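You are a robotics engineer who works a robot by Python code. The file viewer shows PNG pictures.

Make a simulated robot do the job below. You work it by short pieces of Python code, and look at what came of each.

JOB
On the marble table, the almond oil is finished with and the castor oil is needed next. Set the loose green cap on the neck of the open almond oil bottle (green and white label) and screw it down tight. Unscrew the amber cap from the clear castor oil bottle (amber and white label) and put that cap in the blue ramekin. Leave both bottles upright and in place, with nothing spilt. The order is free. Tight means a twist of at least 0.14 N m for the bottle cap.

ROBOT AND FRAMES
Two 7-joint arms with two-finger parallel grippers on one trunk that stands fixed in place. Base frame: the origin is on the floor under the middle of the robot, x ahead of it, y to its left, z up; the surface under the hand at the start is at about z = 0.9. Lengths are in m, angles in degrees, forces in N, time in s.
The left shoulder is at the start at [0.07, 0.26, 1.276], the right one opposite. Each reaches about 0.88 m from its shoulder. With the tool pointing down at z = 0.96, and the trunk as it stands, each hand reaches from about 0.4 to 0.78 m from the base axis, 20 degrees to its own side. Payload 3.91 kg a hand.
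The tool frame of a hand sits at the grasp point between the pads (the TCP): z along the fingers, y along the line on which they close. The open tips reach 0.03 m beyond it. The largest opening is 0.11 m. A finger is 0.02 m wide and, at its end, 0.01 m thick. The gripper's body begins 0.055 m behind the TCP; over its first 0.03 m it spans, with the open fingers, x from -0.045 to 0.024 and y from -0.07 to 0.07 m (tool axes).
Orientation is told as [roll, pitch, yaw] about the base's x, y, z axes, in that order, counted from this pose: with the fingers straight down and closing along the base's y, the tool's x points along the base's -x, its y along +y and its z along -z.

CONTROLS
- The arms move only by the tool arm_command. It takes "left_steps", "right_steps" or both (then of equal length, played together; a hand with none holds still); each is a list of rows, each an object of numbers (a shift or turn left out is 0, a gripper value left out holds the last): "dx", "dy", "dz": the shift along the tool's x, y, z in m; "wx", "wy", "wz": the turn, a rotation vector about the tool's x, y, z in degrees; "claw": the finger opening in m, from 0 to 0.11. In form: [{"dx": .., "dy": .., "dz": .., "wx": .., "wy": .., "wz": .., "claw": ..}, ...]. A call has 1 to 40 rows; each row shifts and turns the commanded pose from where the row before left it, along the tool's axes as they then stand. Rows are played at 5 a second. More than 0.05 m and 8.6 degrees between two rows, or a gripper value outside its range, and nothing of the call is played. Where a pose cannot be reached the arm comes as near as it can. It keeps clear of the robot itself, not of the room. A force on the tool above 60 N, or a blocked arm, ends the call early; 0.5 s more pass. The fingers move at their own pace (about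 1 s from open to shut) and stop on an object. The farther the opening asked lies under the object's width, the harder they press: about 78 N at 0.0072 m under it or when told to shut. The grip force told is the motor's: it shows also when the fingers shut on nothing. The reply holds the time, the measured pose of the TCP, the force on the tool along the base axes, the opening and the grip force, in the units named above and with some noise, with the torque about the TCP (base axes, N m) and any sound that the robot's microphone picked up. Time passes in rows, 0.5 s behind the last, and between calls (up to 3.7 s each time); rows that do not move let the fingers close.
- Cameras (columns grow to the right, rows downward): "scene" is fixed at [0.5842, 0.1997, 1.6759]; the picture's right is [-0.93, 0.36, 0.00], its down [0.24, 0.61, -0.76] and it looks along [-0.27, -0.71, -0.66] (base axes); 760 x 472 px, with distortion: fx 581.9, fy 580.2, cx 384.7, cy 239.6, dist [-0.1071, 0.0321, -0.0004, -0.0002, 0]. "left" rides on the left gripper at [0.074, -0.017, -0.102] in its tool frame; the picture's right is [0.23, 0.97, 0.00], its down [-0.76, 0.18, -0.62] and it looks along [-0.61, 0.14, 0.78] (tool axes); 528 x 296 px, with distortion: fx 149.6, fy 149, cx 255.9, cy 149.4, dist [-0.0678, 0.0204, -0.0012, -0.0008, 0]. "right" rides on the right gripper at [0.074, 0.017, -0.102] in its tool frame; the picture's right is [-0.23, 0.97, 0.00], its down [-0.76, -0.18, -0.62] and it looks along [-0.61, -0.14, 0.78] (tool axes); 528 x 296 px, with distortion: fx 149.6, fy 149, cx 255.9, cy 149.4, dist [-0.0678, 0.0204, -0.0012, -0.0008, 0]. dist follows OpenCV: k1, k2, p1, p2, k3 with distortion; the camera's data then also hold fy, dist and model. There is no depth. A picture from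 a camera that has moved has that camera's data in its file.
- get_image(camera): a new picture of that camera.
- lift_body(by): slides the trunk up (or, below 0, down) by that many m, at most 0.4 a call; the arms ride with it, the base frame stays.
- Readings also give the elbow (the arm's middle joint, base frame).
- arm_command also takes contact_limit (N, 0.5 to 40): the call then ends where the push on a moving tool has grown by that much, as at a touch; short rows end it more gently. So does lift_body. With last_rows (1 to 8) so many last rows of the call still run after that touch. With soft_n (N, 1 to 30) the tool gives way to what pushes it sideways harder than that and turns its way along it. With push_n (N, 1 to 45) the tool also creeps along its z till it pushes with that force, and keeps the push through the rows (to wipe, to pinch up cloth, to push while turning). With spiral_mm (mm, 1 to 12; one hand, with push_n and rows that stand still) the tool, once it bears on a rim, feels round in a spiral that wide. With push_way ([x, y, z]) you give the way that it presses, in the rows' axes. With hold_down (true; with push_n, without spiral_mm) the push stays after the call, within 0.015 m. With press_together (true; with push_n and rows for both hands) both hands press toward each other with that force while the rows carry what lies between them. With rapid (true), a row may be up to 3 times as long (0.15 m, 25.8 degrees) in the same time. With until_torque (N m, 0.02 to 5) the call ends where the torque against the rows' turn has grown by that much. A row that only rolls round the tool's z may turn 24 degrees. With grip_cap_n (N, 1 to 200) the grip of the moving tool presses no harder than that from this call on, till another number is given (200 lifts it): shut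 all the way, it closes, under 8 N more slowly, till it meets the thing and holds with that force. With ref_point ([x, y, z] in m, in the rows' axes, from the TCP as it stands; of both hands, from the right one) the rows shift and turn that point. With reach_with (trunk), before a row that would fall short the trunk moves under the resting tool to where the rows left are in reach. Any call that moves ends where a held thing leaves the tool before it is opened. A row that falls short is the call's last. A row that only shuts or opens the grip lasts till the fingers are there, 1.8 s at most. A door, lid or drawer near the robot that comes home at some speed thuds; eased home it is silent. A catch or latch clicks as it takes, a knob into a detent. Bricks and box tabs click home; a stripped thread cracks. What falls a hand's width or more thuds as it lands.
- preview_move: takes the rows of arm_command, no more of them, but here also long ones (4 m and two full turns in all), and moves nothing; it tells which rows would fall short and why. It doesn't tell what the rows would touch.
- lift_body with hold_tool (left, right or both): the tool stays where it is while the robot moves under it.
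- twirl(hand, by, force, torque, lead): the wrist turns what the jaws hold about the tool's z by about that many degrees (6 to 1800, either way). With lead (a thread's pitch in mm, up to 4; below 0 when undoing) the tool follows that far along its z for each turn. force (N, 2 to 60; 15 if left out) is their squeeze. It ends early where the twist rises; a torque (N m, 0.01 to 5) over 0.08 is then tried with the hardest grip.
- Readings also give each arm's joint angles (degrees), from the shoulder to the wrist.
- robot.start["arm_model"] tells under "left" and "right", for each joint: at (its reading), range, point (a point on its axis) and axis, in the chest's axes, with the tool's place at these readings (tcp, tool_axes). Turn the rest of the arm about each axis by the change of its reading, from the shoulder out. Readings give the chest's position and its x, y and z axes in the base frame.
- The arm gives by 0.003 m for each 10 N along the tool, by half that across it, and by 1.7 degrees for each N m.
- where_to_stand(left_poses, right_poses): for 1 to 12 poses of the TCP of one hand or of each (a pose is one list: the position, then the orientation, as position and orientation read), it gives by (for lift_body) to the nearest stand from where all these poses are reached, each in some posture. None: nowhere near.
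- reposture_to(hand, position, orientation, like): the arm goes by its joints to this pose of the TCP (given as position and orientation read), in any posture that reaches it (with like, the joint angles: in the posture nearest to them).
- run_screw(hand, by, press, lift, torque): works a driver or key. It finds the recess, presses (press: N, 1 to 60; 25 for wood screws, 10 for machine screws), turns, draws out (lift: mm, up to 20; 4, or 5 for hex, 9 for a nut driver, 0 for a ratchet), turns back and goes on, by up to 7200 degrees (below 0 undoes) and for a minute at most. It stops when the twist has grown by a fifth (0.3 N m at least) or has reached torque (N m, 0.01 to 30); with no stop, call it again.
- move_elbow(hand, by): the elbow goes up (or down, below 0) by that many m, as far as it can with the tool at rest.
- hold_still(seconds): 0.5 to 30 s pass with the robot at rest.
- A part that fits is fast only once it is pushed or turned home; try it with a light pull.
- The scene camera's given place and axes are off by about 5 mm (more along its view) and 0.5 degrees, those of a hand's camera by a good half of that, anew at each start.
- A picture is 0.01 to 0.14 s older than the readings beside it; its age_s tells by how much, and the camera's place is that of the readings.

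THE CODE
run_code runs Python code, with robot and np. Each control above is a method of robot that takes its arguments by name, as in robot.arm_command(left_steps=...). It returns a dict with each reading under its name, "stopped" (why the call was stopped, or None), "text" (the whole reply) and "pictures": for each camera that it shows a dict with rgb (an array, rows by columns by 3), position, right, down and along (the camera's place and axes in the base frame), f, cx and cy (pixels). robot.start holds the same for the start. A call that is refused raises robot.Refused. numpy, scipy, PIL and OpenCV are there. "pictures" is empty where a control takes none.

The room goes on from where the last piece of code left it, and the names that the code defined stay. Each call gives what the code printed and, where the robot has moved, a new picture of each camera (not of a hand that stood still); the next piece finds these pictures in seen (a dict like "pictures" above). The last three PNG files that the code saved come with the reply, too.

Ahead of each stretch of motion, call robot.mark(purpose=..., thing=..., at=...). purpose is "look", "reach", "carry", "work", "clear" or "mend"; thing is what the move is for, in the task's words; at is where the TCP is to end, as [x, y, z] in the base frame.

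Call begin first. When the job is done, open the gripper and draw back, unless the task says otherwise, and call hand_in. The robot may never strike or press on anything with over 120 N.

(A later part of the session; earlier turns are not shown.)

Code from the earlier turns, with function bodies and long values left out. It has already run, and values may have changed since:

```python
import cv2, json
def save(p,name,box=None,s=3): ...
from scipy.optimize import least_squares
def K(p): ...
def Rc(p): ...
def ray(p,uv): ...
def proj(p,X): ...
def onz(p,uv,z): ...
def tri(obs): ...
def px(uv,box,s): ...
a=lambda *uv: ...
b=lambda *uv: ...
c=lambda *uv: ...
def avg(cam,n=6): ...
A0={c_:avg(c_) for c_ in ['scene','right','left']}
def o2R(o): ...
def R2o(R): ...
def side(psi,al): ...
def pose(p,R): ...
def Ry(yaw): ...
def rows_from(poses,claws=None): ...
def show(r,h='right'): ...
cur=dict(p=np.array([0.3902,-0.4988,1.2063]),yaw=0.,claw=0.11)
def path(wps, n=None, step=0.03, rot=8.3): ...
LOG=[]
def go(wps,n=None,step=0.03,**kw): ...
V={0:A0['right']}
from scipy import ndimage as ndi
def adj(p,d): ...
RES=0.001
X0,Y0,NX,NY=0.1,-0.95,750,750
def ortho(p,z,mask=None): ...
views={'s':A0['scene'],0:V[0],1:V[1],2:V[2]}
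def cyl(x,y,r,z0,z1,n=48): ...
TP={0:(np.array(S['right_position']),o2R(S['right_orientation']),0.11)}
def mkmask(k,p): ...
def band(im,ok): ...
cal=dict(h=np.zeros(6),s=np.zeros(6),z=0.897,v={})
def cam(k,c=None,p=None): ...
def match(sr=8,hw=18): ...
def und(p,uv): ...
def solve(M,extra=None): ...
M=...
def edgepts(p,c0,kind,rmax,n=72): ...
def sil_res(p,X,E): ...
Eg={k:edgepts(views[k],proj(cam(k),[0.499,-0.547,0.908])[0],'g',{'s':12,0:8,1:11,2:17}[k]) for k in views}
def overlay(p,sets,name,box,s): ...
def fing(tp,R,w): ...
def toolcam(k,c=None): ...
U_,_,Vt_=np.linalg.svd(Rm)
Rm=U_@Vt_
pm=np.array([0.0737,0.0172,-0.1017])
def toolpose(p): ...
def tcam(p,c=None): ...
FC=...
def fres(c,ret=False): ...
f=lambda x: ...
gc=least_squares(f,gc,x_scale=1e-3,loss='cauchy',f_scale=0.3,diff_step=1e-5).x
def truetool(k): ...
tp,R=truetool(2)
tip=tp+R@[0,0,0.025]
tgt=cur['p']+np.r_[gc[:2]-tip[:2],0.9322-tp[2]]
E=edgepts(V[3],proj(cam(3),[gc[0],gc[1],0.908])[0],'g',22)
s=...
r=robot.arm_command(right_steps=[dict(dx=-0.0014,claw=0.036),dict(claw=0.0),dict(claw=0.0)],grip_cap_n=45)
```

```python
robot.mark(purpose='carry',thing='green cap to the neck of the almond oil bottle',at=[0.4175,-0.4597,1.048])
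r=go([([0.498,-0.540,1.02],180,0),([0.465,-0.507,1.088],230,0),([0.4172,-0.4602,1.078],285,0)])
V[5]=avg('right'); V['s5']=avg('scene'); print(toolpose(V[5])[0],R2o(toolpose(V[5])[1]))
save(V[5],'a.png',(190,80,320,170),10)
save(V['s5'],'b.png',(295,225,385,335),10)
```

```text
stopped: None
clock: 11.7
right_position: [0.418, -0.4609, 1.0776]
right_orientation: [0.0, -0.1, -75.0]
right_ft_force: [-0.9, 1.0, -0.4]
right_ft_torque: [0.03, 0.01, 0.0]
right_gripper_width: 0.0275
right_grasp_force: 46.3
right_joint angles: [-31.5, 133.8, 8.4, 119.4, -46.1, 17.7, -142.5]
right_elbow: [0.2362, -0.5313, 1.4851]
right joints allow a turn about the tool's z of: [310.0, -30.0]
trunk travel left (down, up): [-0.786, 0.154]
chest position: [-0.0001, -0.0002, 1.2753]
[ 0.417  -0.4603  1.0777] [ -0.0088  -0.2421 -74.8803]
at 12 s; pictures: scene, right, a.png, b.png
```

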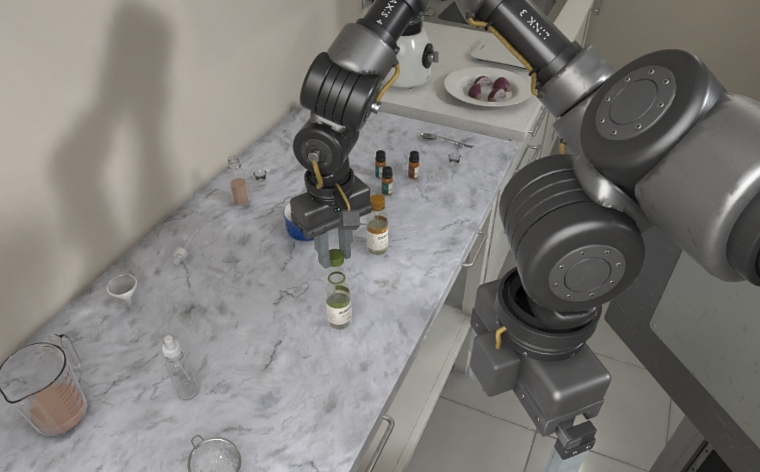

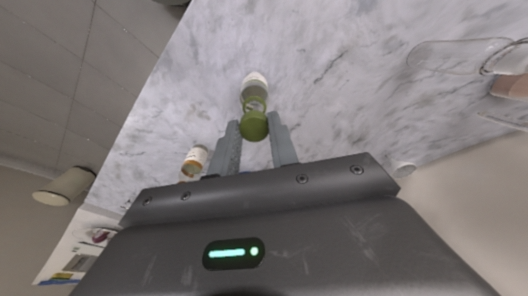

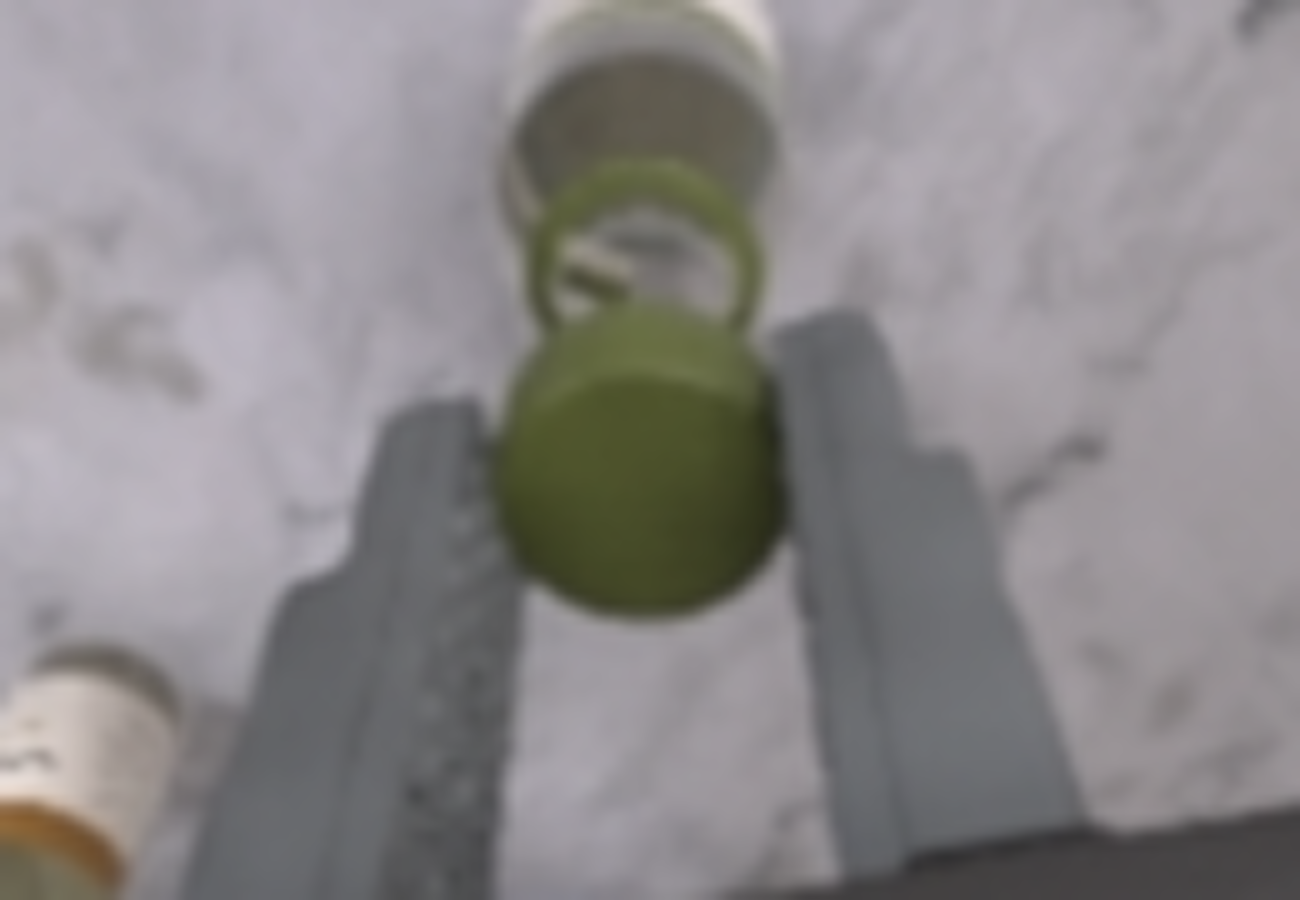

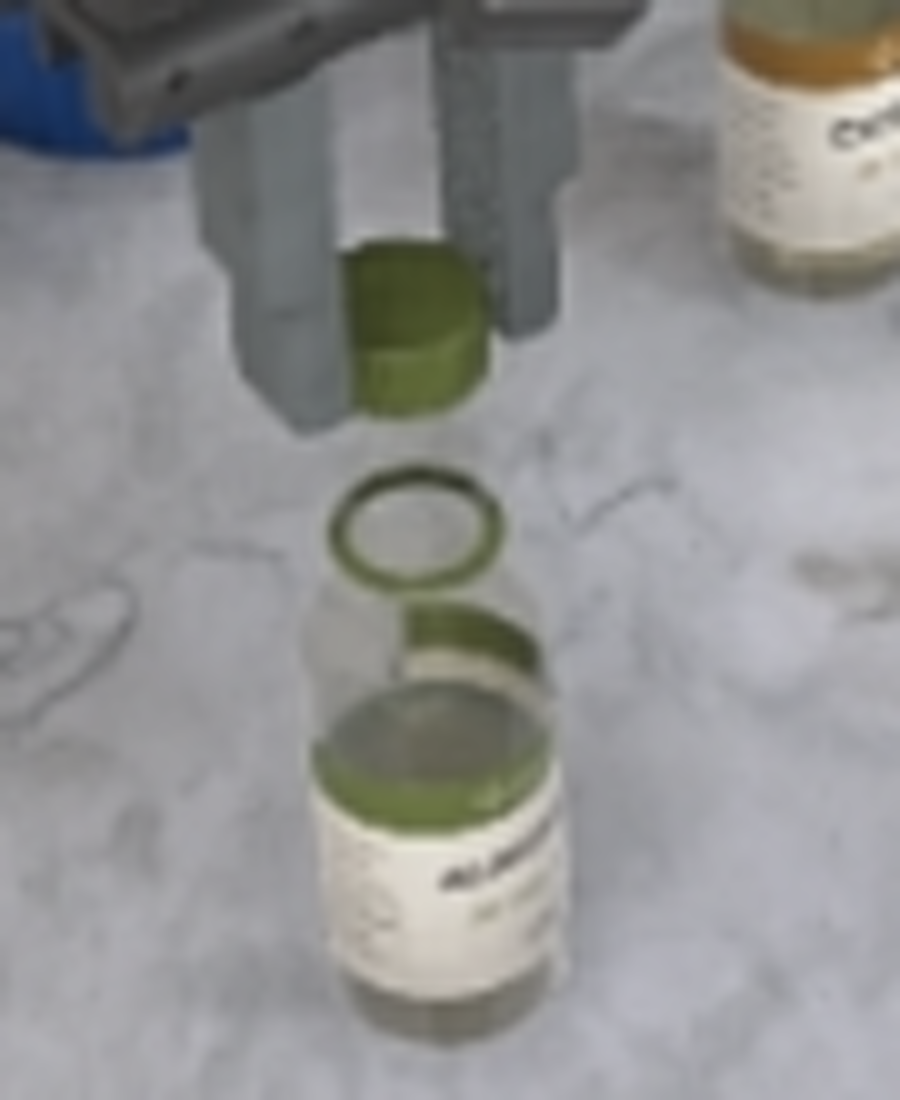

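```python
views[5]=V[5]; TP[5]=toolpose(V[5])+(0.028,)
M=match(); solve(M,fres)
def greenimg(p):
    im=np.array(p['rgb']).astype(float); return im
# ring centre-line: darkest blue along radial lines
def ringpts(p,c0,r0,ang):
    im=np.array(p['rgb']).astype(float)[...,2]; out=[]
    for t in ang:
        rr=np.linspace(r0-0.004,r0+0.004,81)
        uv=proj(p,np.c_[c0[0]+rr*np.cos(t),c0[1]+rr*np.sin(t),np.full(81,c0[2])])
        v=ndi.map_coordinates(im,[uv[:,1],uv[:,0]],order=3); i=v.argmin()
        if 5<i<75: out.append(uv[i])
    return np.array(out)
c0=np.array([0.4175,-0.4597,1.0078]); ang=np.linspace(0,2*np.pi,60,endpoint=False)
RP={k:ringpts(cam(k),c0,0.0125,ang if k!=5 else np.radians(np.arange(92-110,92+111,5))) for k in ('s',0,1,5)}
def rres(x,ks): return np.concatenate([[np.linalg.norm(onz(cam(k),uv,x[2])[:2]-x[:2])-x[3] for uv in RP[k]] for k in ks])*1e3
s=least_squares(lambda x:rres(x,RP),np.r_[c0,0.0125],x_scale=1e-3,loss='cauchy',f_scale=0.3); ring=s.x; print('ring',ring,np.std(s.fun))
for k in RP: print(k,least_squares(lambda x:rres([x[0],x[1],ring[2],x[2]],[k]),ring[[0,1,3]],x_scale=1e-3,loss='cauchy',f_scale=0.3).x)
tp,R=truetool(5); print('tool',tp,R2o(R))
q=tcam(V[5]); E=edgepts(q,proj(q,[0,0,0.025])[0],'g',18.5)
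s=least_squares(lambda x:sil_res(q,cyl(x[0],x[1],0.014,0.0323,0.0189),E),[0.0001,0.0001],x_scale=1e-3,loss='cauchy',f_scale=0.3); capt=s.x; print('cap in tool',capt)
cw=tp+R@[capt[0],capt[1],0.0323]; print('cap bottom',cw)
overlay(cam(5),[cyl(ring[0],ring[1],ring[3],ring[2],ring[2]),cyl(cw[0],cw[1],0.014,cw[2],cw[2]+.0134)],'a.png',(190,60,320,150),10)
overlay(cam('s',p=V['s5']),[cyl(ring[0],ring[1],ring[3],ring[2],ring[2]),cyl(cw[0],cw[1],0.014,cw[2],cw[2]+.0134),cyl(ring[0],ring[1],0.0205,0.9,0.9)],'b.png',(295,225,385,335),10)
im=np.array(A0['scene']['rgb']).astype(float)[255:300,315:360]; im=np.clip((im-130)*4,0,255).astype(np.uint8); save({'rgb':im},'c.png',None,16)
```

```text
n [('s', 0, 280), ('s', 1, 228), ('s', 2, 100), ('s', 3, 73), ('s', 5, 260), (0, 1, 164), (0, 2, 80), (0, 3, 58), (0, 5, 133), (1, 2, 44), (1, 3, 28), (1, 5, 115), (2, 3, 71), (2, 5, 54), (3, 5, 31)] rms 0.5021947269435053
{'h': array([ 0.0014,  0.0024,  0.0016, -0.0018,  0.0042,  0.0012]), 's': array([-0.0004, -0.0014,  0.0091, -0.0016, -0.0033, -0.0105]), 'z': np.float64(0.9001670083773861), 'v': {0: array([-0.0002, -0.0001, -0.0003, -0.002 ,  0.0037, -0.0005]), 1: array([-0.0005, -0.0003,  0.0001, -0.0002,  0.0013, -0.0007]), 2: array([ 0.0002,  0.0005, -0.0001,  0.0014,  0.0001, -0.0008]), 3: array([ 0.0004,  0.0004,  0.0004,  0.0001,  0.0005, -0.0008]), 5: array([ 0.001 , -0.0003, -0.0001,  0.0007, -0.0041,  0.0031])}} 
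sd [0.0004 0.0004 0.0007 0.0007 0.002  0.0024 0.0022 0.0007 0.002  0.0003 0.0023 0.002  0.0007]
ring [ 0.4172 -0.4596  1.0081  0.0125] 0.7920998241943915
s [ 0.4173 -0.4595  0.0125]
0 [ 0.4173 -0.4594  0.0124]
1 [ 0.4168 -0.4595  0.0126]
5 [ 0.4174 -0.4601  0.0126]
tool [ 0.4175 -0.4599  1.0775] [ -0.0708  -0.1874 -75.1662]
cap in tool [0.0003 0.0001]
cap bottom [ 0.4175 -0.4597  1.0452]
at 12 s; pictures: a.png, b.png, c.png
```

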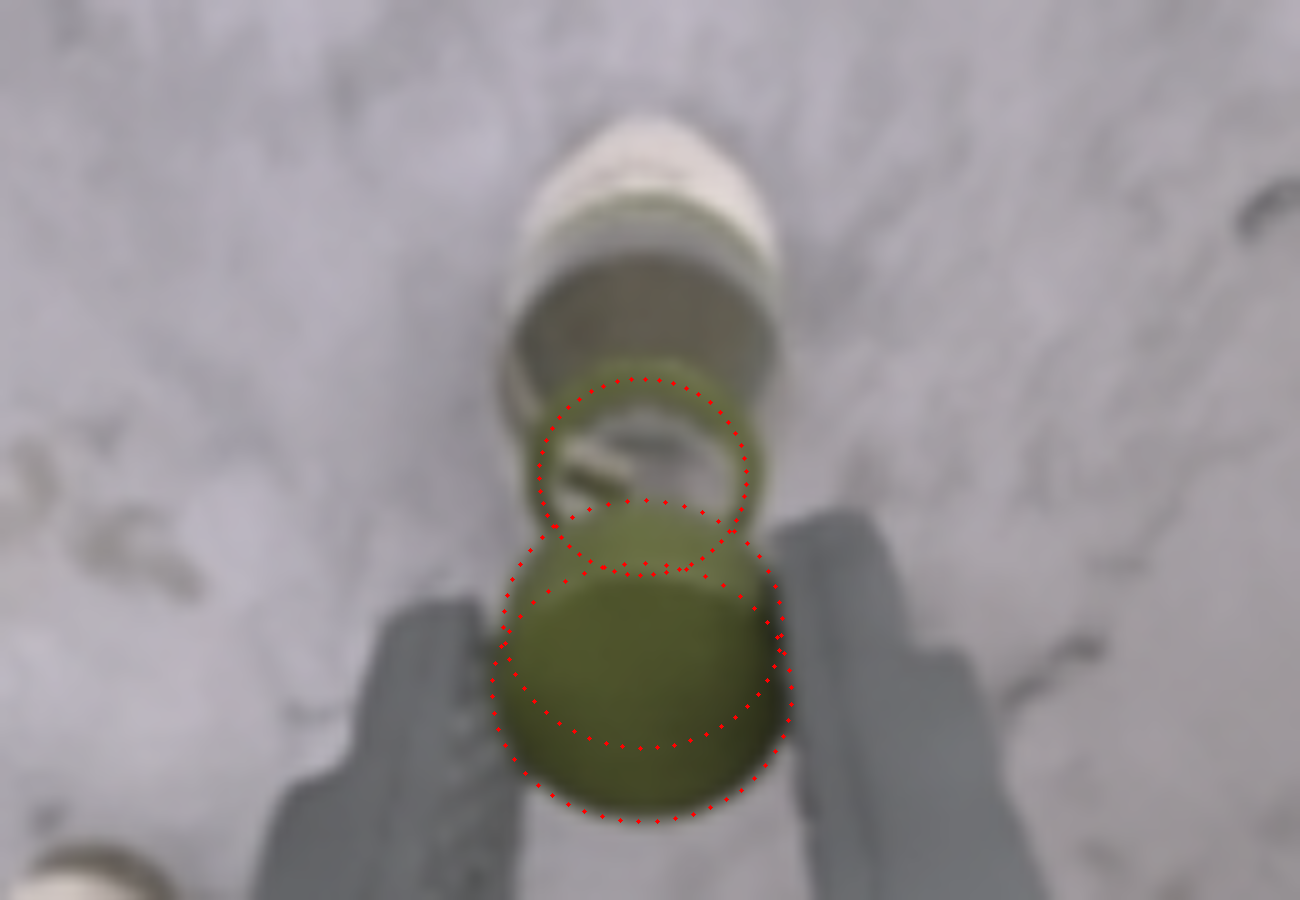

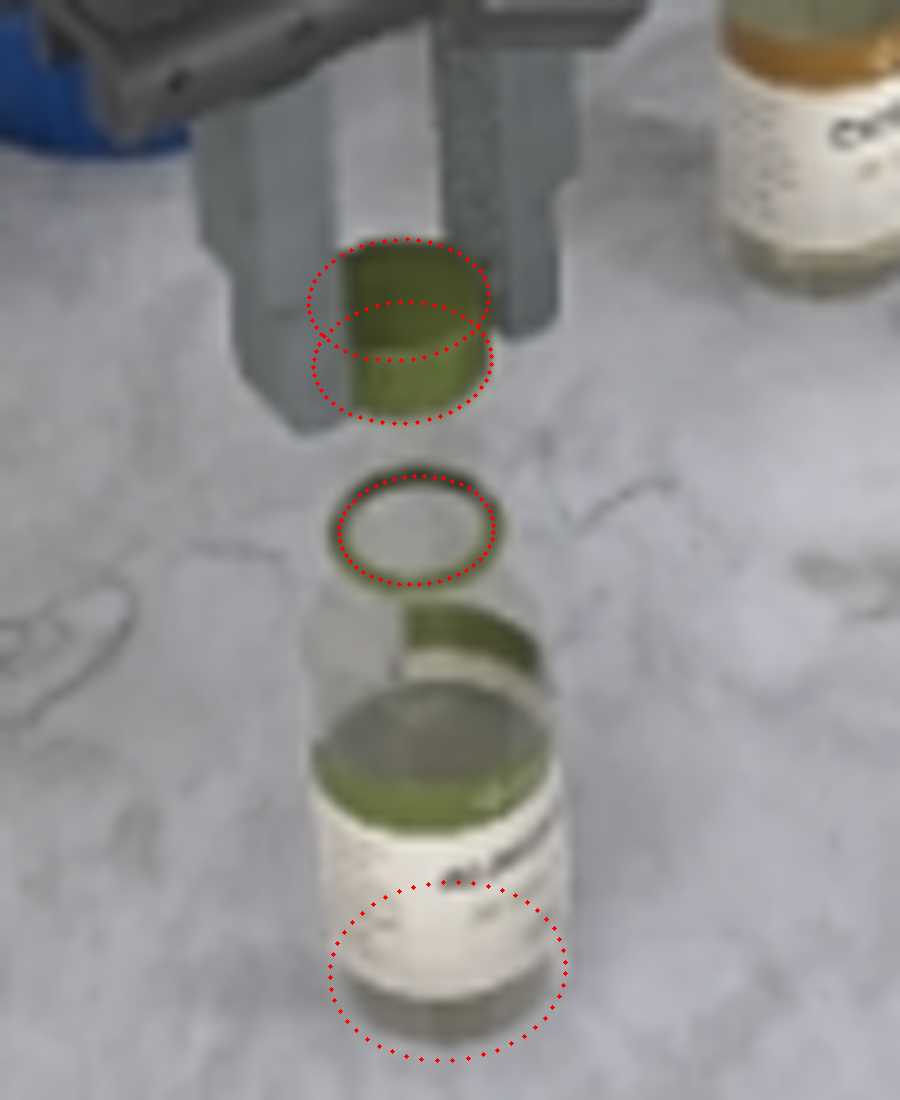

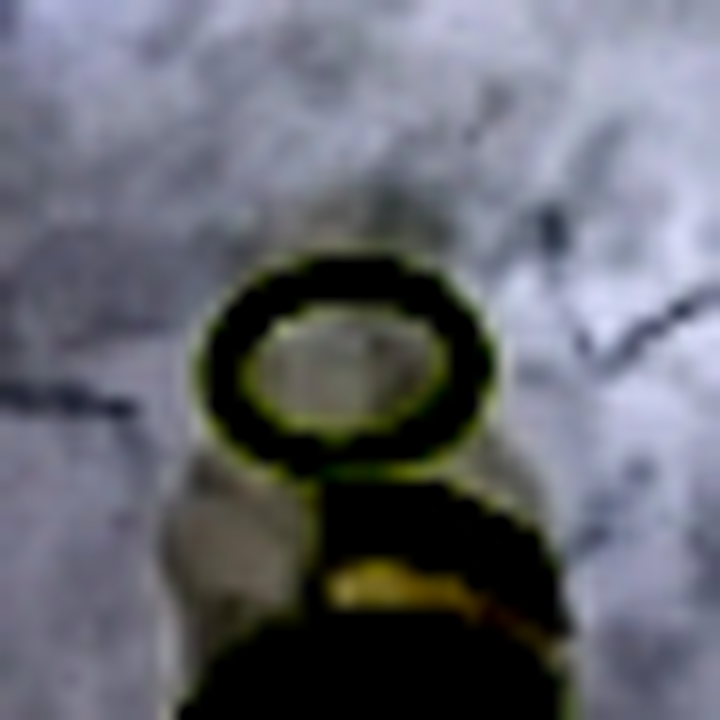

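```python
t=cur['p']+[-0.0003,-0.0001,0]
zs=[1.078,1.073,1.068,1.063,1.060,1.058,1.056,1.054,1.0525,1.051,1.0495,1.048,1.0465,1.045,1.0435]
poses=[(cur['p'],Ry(285))]+[([t[0],t[1],z],Ry(285)) for z in zs[1:]]
r=robot.arm_command(right_steps=rows_from(poses),contact_limit=4); LOG.append(r); show(r)
cur['p']=np.r_[t[:2],r['right_position'][2]]
def look(n,sb=(295,225,385,335)):
    V[n]=avg('right',4); V['s%d'%n]=avg('scene',4); print('camtool',toolpose(V[n])[0],R2o(toolpose(V[n])[1]))
    save(V[n],'a.png',(190,60,320,160),8); save(V['s%d'%n],'b.png',sb,8)
look(6)
```

```text
stopped: stopped in row 13 (right hand): the force on the tool changed by as much as was asked; the commanded pose now lies on the row's line, as far along as the tool got
clock: 14.9
right_position: [0.4165, -0.4593, 1.047]
right_orientation: [-0.1, 0.0, -75.1]
right_ft_force: [-0.3, 0.5, -0.4]
right_ft_torque: [0.0, -0.01, -0.04]
right_gripper_width: 0.0275
right_grasp_force: 45.9
right_joint angles: [-36.2, 132.9, 8.7, 119.2, -44.0, 13.9, -142.3]
right_elbow: [0.2484, -0.5324, 1.4668]
right joints allow a turn about the tool's z of: [310.0, -30.0]
trunk travel left (down, up): [-0.785, 0.155]
chest position: [0.0001, -0.0005, 1.2752]
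stopped in row 13 (right hand): the force on the tool changed by as much as was asked; the commanded pose now lies on the row's line, as far along as the tool got
camtool [ 0.4174 -0.4606  1.0466] [ -0.1042  -0.1365 -75.0522]
at 15 s; pictures: scene, right, a.png, b.png
```

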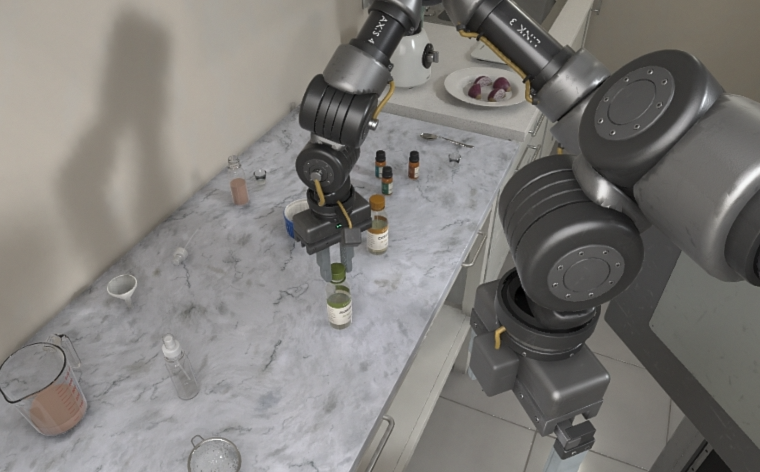

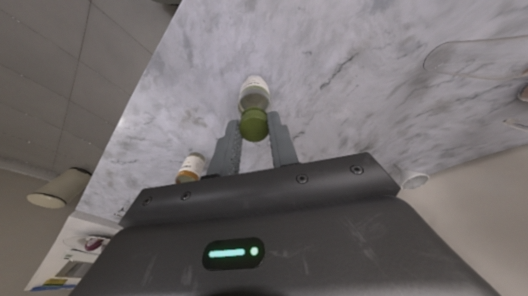

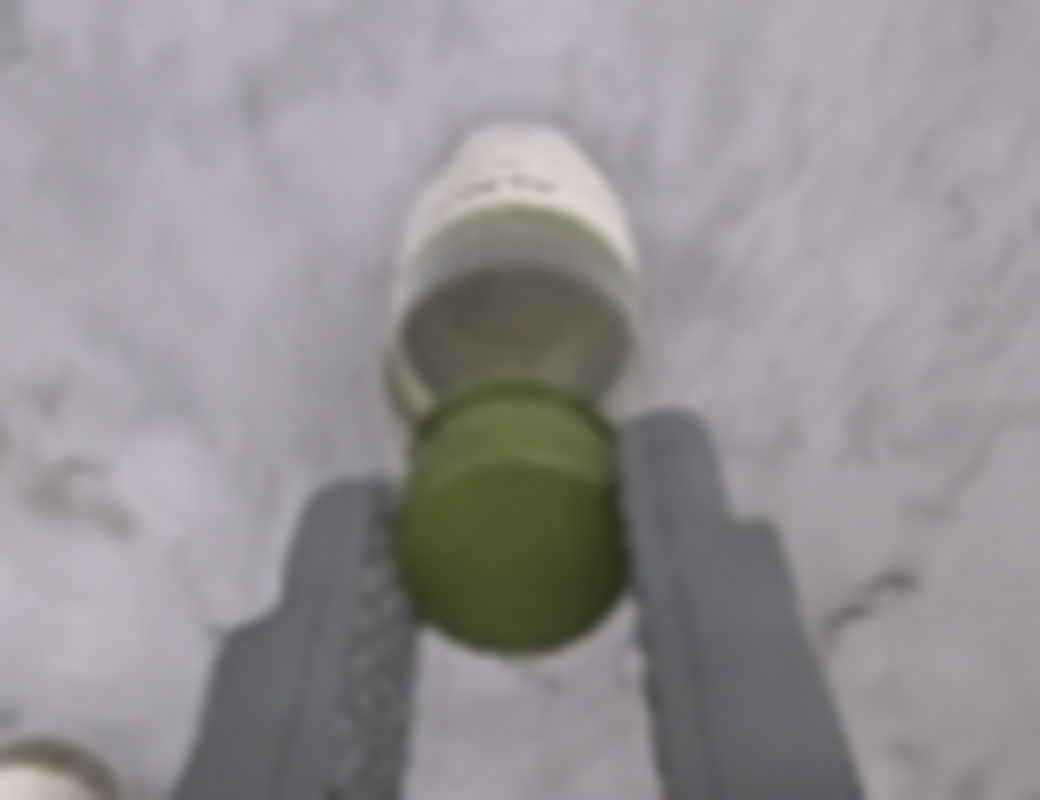

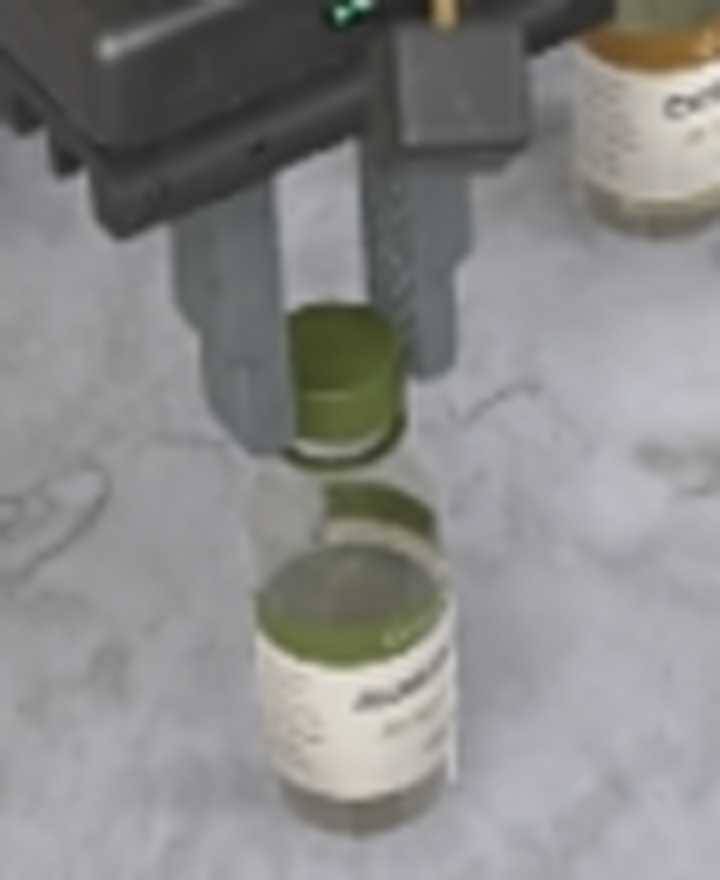

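```python
def unwrap(p,xy,r=0.0205,z=(0.915,0.965),half=65):
    q=cam('s',p=p); d=q['position'][:2]-xy; a0=np.arctan2(d[1],d[0])
    t,zz=np.meshgrid(a0+np.radians(np.arange(-half,half+1,1.)),np.arange(z[1],z[0],-0.0005))
    uv=proj(q,np.c_[xy[0]+r*np.cos(t.ravel()),xy[1]+r*np.sin(t.ravel()),zz.ravel()]).reshape(t.shape+(2,)).astype(np.float32)
    return cv2.remap(np.array(p['rgb']),uv[...,0],uv[...,1],cv2.INTER_CUBIC)
robot.mark(purpose='work',thing='screw the green cap down on the almond oil bottle',at=[0.4173,-0.4596,1.044])
r=robot.arm_command(right_steps=[dict(),dict()]+[dict(wz=15.)]*20,push_n=16,until_torque=0.1,grip_cap_n=200); LOG.append(r); show(r)
look(7)
save({'rgb':np.vstack([unwrap(A0['scene'],ring[:2]),unwrap(V['s7'],ring[:2])])},'c.png',None,4)
```

```text
stopped: stopped in row 21 (right hand): the torque grew by the amount asked; the commanded pose is now the measured one
clock: 19.7
right_position: [0.4184, -0.4596, 1.0448]
right_orientation: [-0.1, -0.1, 17.9]
right_ft_force: [-0.7, -0.3, 2.2]
right_ft_torque: [-0.03, 0.04, 0.0]
right_gripper_width: 0.027
right_grasp_force: 76.4
right_joint angles: [-40.9, 124.3, 22.9, 118.5, -57.9, 11.5, 122.8]
right_elbow: [0.2384, -0.5678, 1.4236]
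right joints allow a turn about the tool's z of: [50.0, -300.0]
trunk travel left (down, up): [-0.785, 0.155]
chest position: [-0.0001, -0.0003, 1.2751]
stopped in row 21 (right hand): the torque grew by the amount asked; the commanded pose is now the measured one
camtool [ 0.418  -0.4588  1.0462] [-0.2204 -0.1165 17.8314]
at 20 s; pictures: scene, right, a.png, b.png, c.png
```

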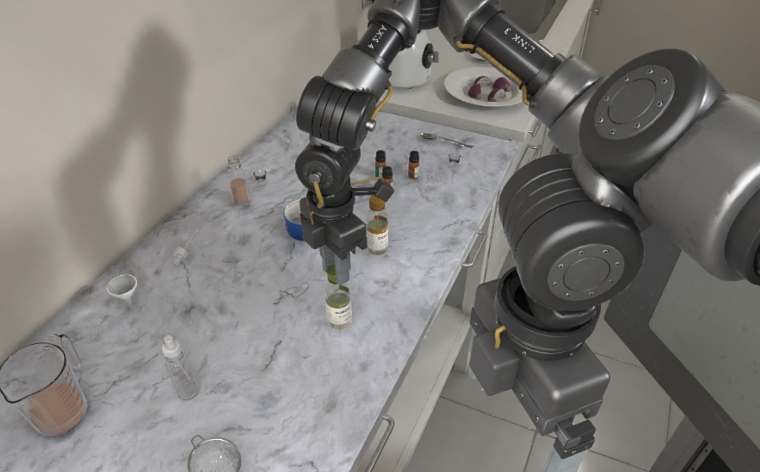

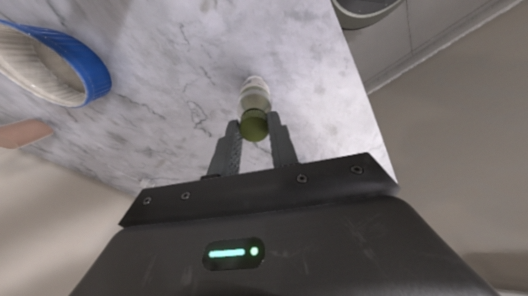

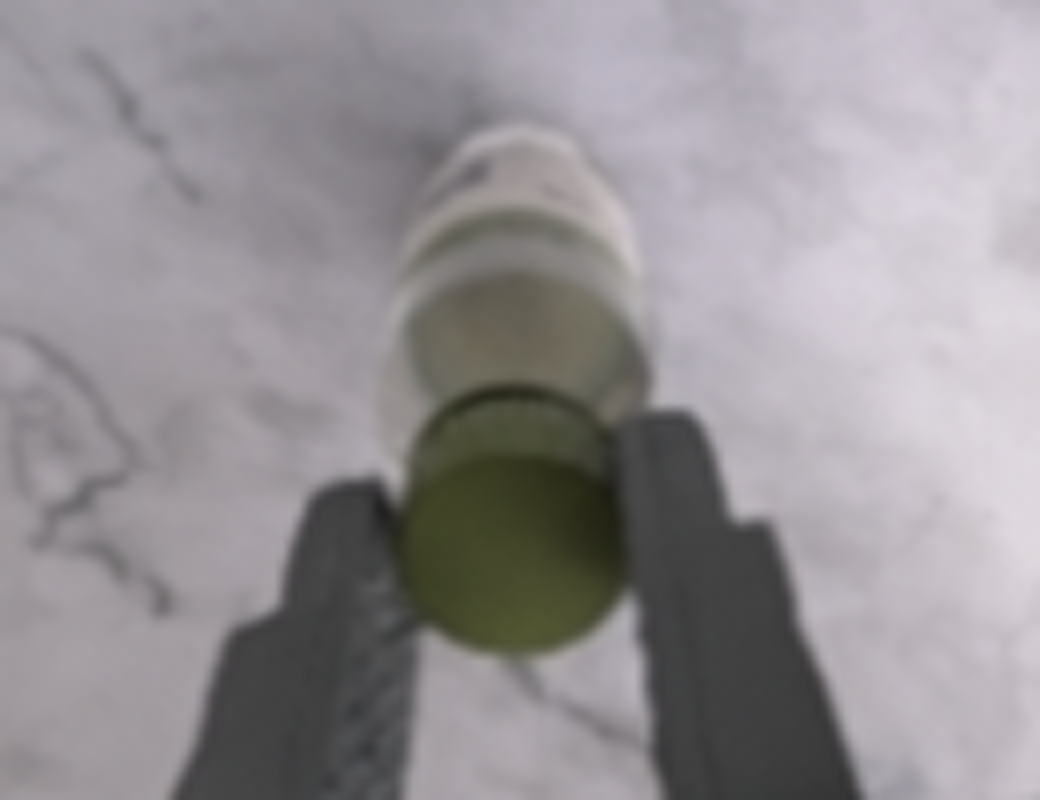

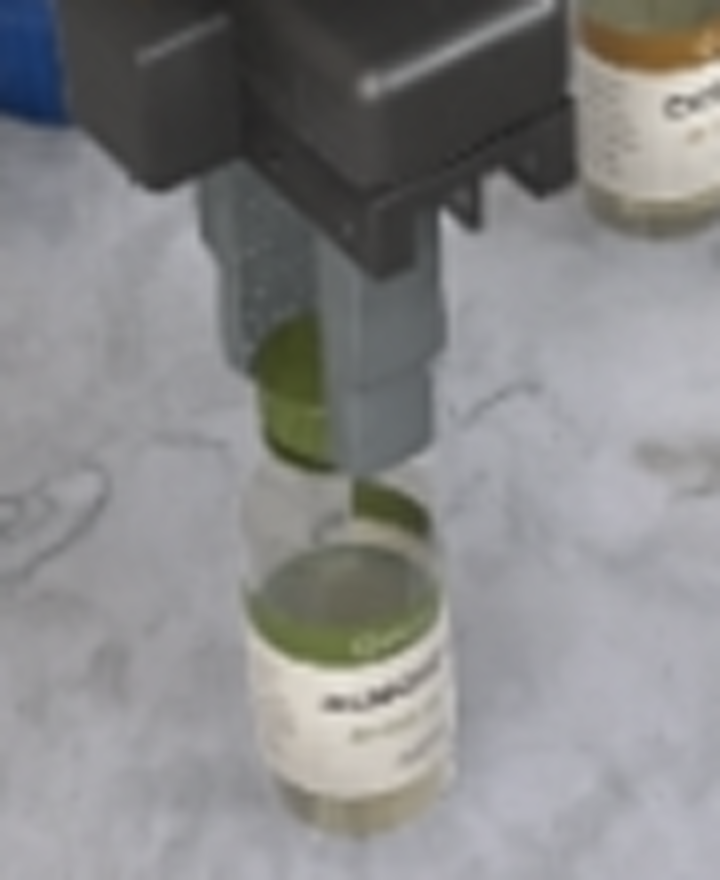

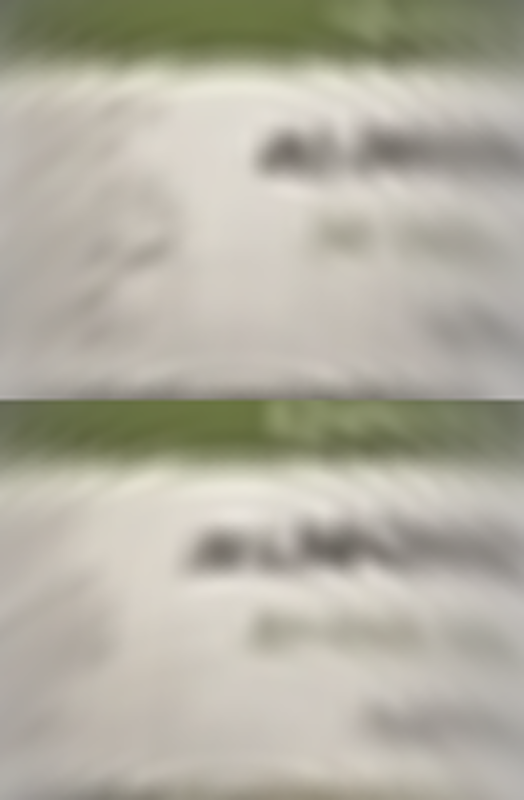

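```python
REFK=['s',1,5,0]
REF={k:band(*ortho(cam(k),cal['z'],mkmask(k,cam(k)))) for k in REFK}
def locate(n,w=0.028,sr=6,hw=16):
    p=V[n]; TP[n]=toolpose(p)+(w,); C=adj(p,cal['h'])
    g2,o2=band(*ortho(C,cal['z'],mkmask(n,C))); XX=[];UV=[]
    for k in REFK:
        g1,o1=REF[k]
        for y in range(40,NY-40,16):
            for x in range(40,NX-40,16):
                sl=np.s_[y-hw:y+hw+1,x-hw:x+hw+1]
                if not(o1[y,x] and o2[y,x]) or o1[sl].mean()<0.97 or o2[sl].mean()<0.97 or g1[sl].std()<0.008: continue
                cc=cv2.matchTemplate(g2[y-hw-sr:y+hw+sr+1,x-hw-sr:x+hw+sr+1],g1[sl],cv2.TM_CCOEFF_NORMED)
                v,u=np.unravel_index(cc.argmax(),cc.shape)
                if cc.max()<0.82 or min(u,v)==0 or max(u,v)==2*sr: continue
                m=cc[v-1:v+2,u-1:u+2]; g=np.array([m[1,2]-m[1,0],m[2,1]-m[0,1]])/2
                H=np.array([[m[1,2]+m[1,0]-2*m[1,1],(m[2,2]+m[0,0]-m[0,2]-m[2,0])/4],[0,m[2,1]+m[0,1]-2*m[1,1]]]);H[1,0]=H[0,1]
                if np.linalg.eigvalsh(-H).min()<0.012: continue
                d=np.array([u-sr,v-sr])-np.linalg.solve(H,g)
                X=np.array([X0+RES*x,Y0+RES*y,cal['z']]); XX.append(X); UV.append(proj(C,X+np.r_[d*RES,0])[0])
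    XX=np.array(XX);UV=np.array(UV)
    s=least_squares(lambda x:np.r_[(proj(adj(p,cal['h']+x),XX)-UV).ravel()/0.2,x[:3]/0.002,x[3:]/0.005],np.zeros(6),x_scale=1e-3,loss='cauchy')
    q=adj(p,cal['h']+s.x); t=tcam(p); R=Rc(q).T@Rc(t); tp=q['position']-R@t['position']
    print(n,'matches',len(XX),'tool',tp,R2o(R),'tip',tp+R@[0,0,0.025]); return q,tp,R
for n in (5,6,7):
    q,tp,R=locate(n)
    t=tcam(V[n]); E=edgepts(t,proj(t,[0,0,0.025])[0],'g',18.5); E=E[8:29]
    s=least_squares(lambda x:sil_res(t,cyl(x[0],x[1],0.014,0.0323,0.0189),E),[0.0001,0.0001],x_scale=1e-3,loss='cauchy',f_scale=0.3); print('  cap in tool',s.x)
sets=[cyl(0.4173,-0.4596,0.0205,0.912,0.968),cyl(0.4173,-0.4596,0.014,1.0254,1.012)]
overlay(cam('s',p=V['s6']),sets,'a.png',(315,255,365,335),10)
overlay(cam('s',p=V['s7']),sets,'b.png',(315,255,365,335),10)
overlay(q,sets,'c.png',(220,65,290,150),10)
```

```text
5 matches 1057 tool [ 0.4176 -0.4598  1.0775] [ -0.0781  -0.1966 -75.1727] tip [ 0.4175 -0.4599  1.0525]
  cap in tool [0.0004 0.0001]
6 matches 959 tool [ 0.4167 -0.46    1.0476] [ -0.1341  -0.0366 -74.9746] tip [ 0.4167 -0.4601  1.0226]
  cap in tool [0.0004 0.0001]
7 matches 630 tool [ 0.4177 -0.4596  1.0448] [-0.0882 -0.1826 17.9335] tip [ 0.4177 -0.4597  1.0198]
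  cap in tool [0.0004 0.0001]
at 20 s; pictures: a.png, b.png, c.png
```

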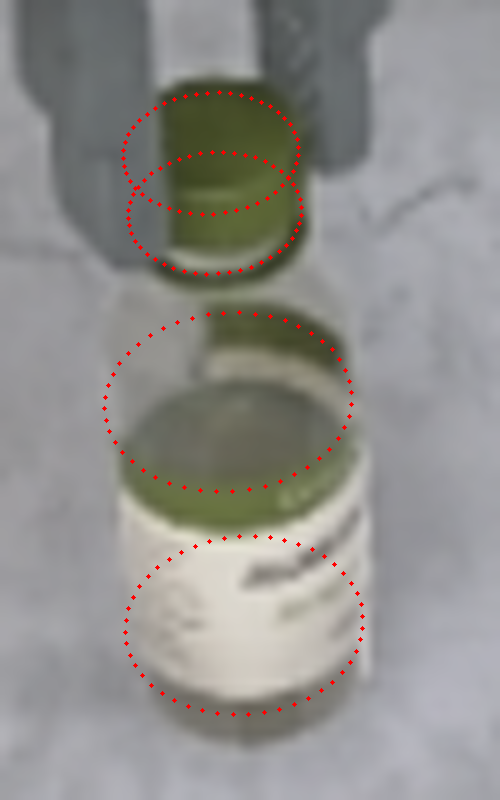

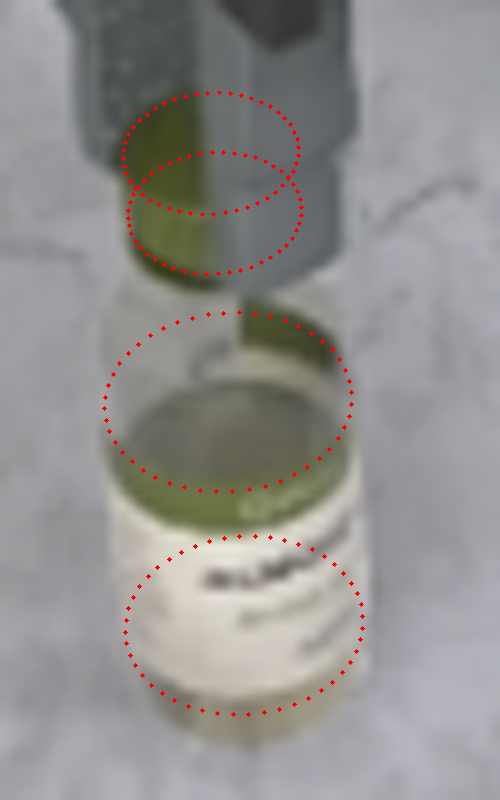

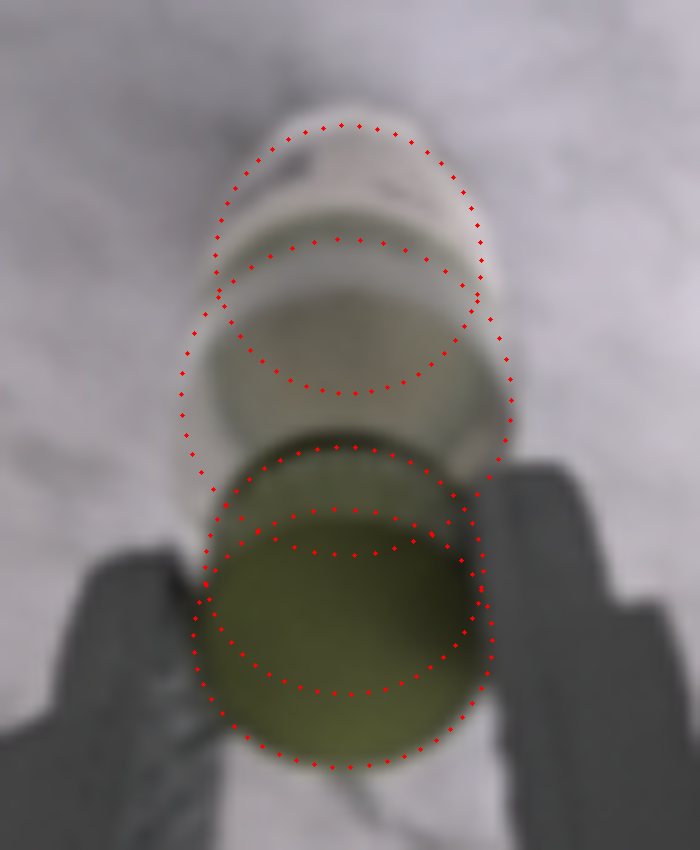

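```python
robot.mark(purpose='work',thing='tighten the green cap on the almond oil bottle',at=[0.4173,-0.4596,1.044])
r=robot.arm_command(right_steps=[dict()]*5+[dict(wz=1.)]*12,push_n=42,until_torque=0.22,hold_down=True); LOG.append(r); show(r)
look(8)
save({'rgb':np.vstack([unwrap(p,ring[:2]) for p in (A0['scene'],V['s7'],V['s8'])])},'c.png',None,4)
q,tp,R=locate(8)
```

```text
stopped: None
clock: 25.5
right_position: [0.4183, -0.4572, 1.0445]
right_orientation: [-0.5, -0.3, 6.2]
right_ft_force: [-2.7, -3.1, 41.9]
right_still pressing with: 42
right_ft_torque: [-0.18, 0.22, 0.19]
right_gripper_width: 0.027
right_grasp_force: 76.3
right_joint angles: [-41.9, 124.3, 23.5, 118.0, -57.9, 11.0, 134.2]
right_elbow: [0.2405, -0.5658, 1.4226]
right joints allow a turn about the tool's z of: [40.0, -310.0]
trunk travel left (down, up): [-0.785, 0.155]
chest position: [-0.0032, 0.0043, 1.2749]
camtool [ 0.4174 -0.457   1.0445] [-0.468  -0.5289  6.2146]
8 matches 596 tool [ 0.4175 -0.4569  1.0444] [-0.4724 -0.437   6.4573] tip [ 0.4177 -0.4571  1.0194]
at 25 s; pictures: scene, right, left, a.png, b.png, c.png
```

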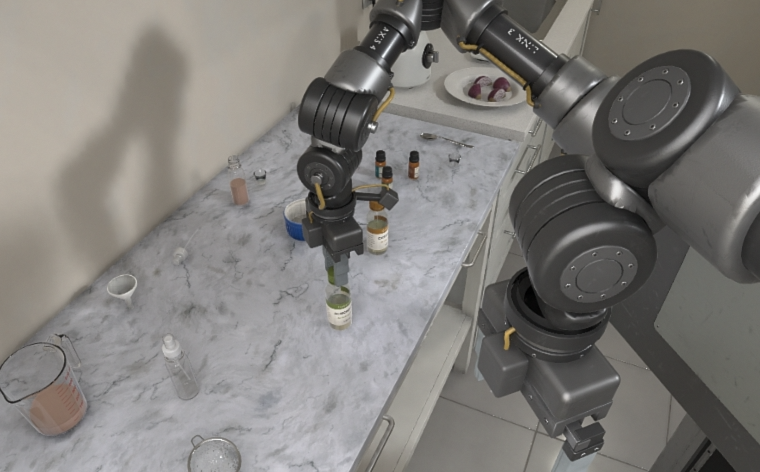

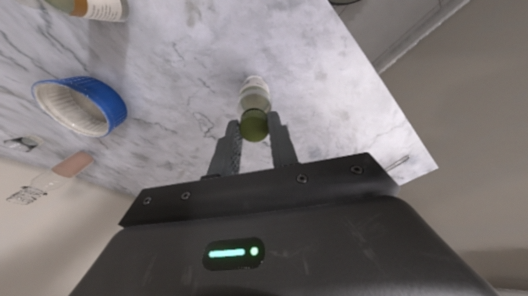

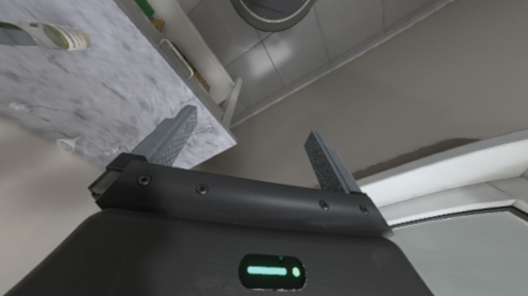

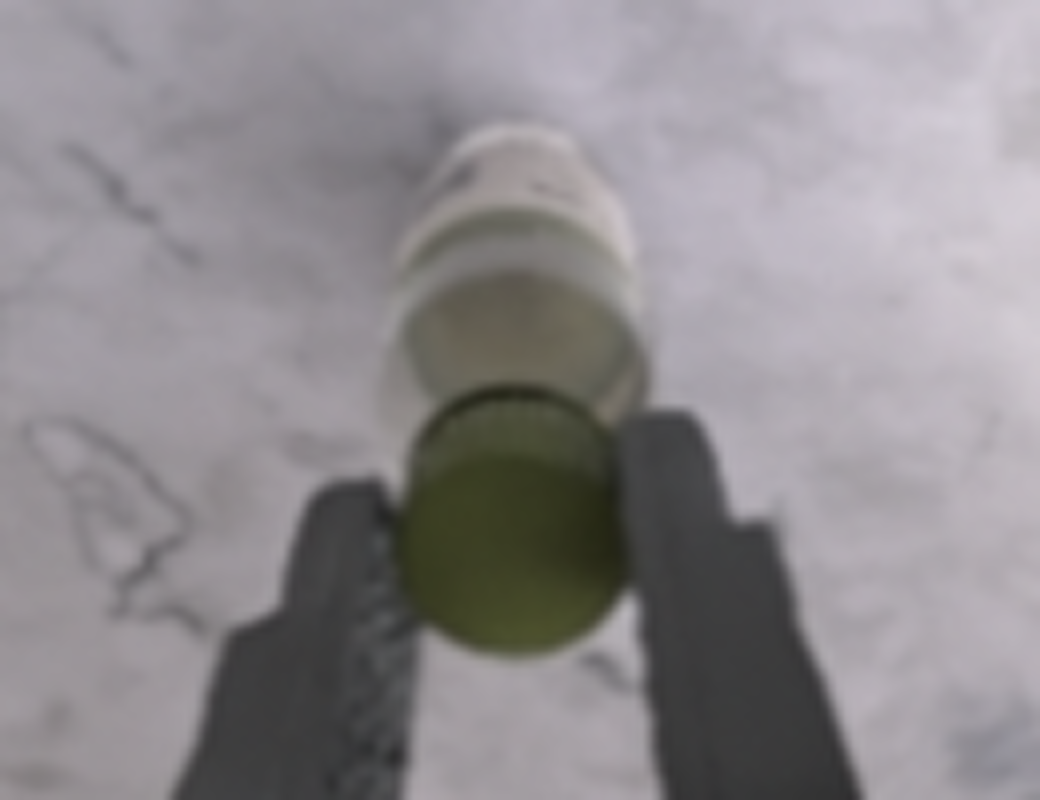

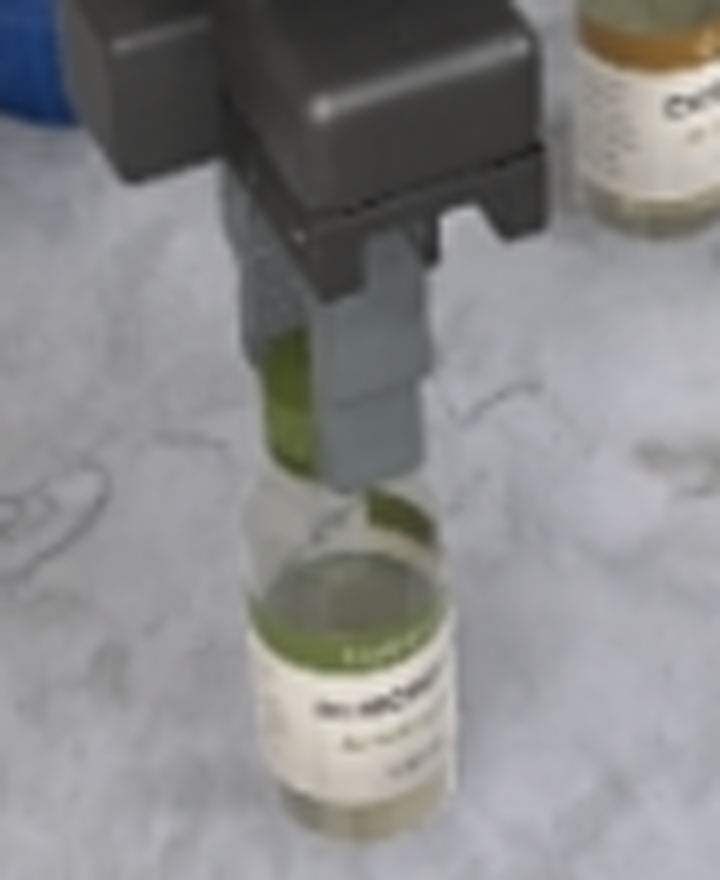

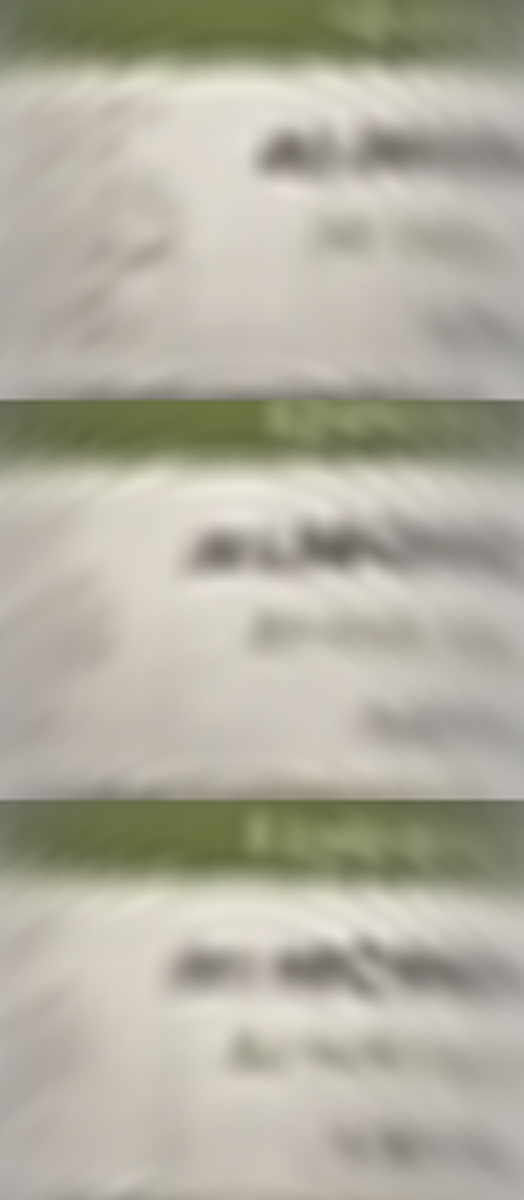

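```python
r=robot.arm_command(right_steps=[dict(wz=1.)]*4,push_n=45,until_torque=0.1,hold_down=True); LOG.append(r); show(r)
look(9)
save({'rgb':np.vstack([unwrap(p,ring[:2]) for p in (A0['scene'],V['s8'],V['s9'])])},'c.png',None,4)
q,tp,R=locate(9)
```

```text
stopped: None
clock: 26.7
right_position: [0.4186, -0.4568, 1.0445]
right_orientation: [-0.5, -0.3, 2.2]
right_ft_force: [-3.1, -2.9, 44.0]
right_still pressing with: 45
right_ft_torque: [-0.14, 0.23, 0.2]
right_gripper_width: 0.027
right_grasp_force: 76.4
right_joint angles: [-42.2, 124.4, 23.7, 117.9, -58.0, 11.0, 138.3]
right_elbow: [0.2406, -0.5662, 1.4199]
right joints allow a turn about the tool's z of: [30.0, -310.0]
trunk travel left (down, up): [-0.785, 0.155]
chest position: [-0.0036, 0.0045, 1.2749]
camtool [ 0.4185 -0.456   1.0446] [-0.6142 -0.5546  2.24  ]
9 matches 571 tool [ 0.4176 -0.4565  1.0444] [-0.565  -0.4858  2.5645] tip [ 0.4179 -0.4568  1.0194]
at 27 s; pictures: scene, right, a.png, b.png, c.png
```

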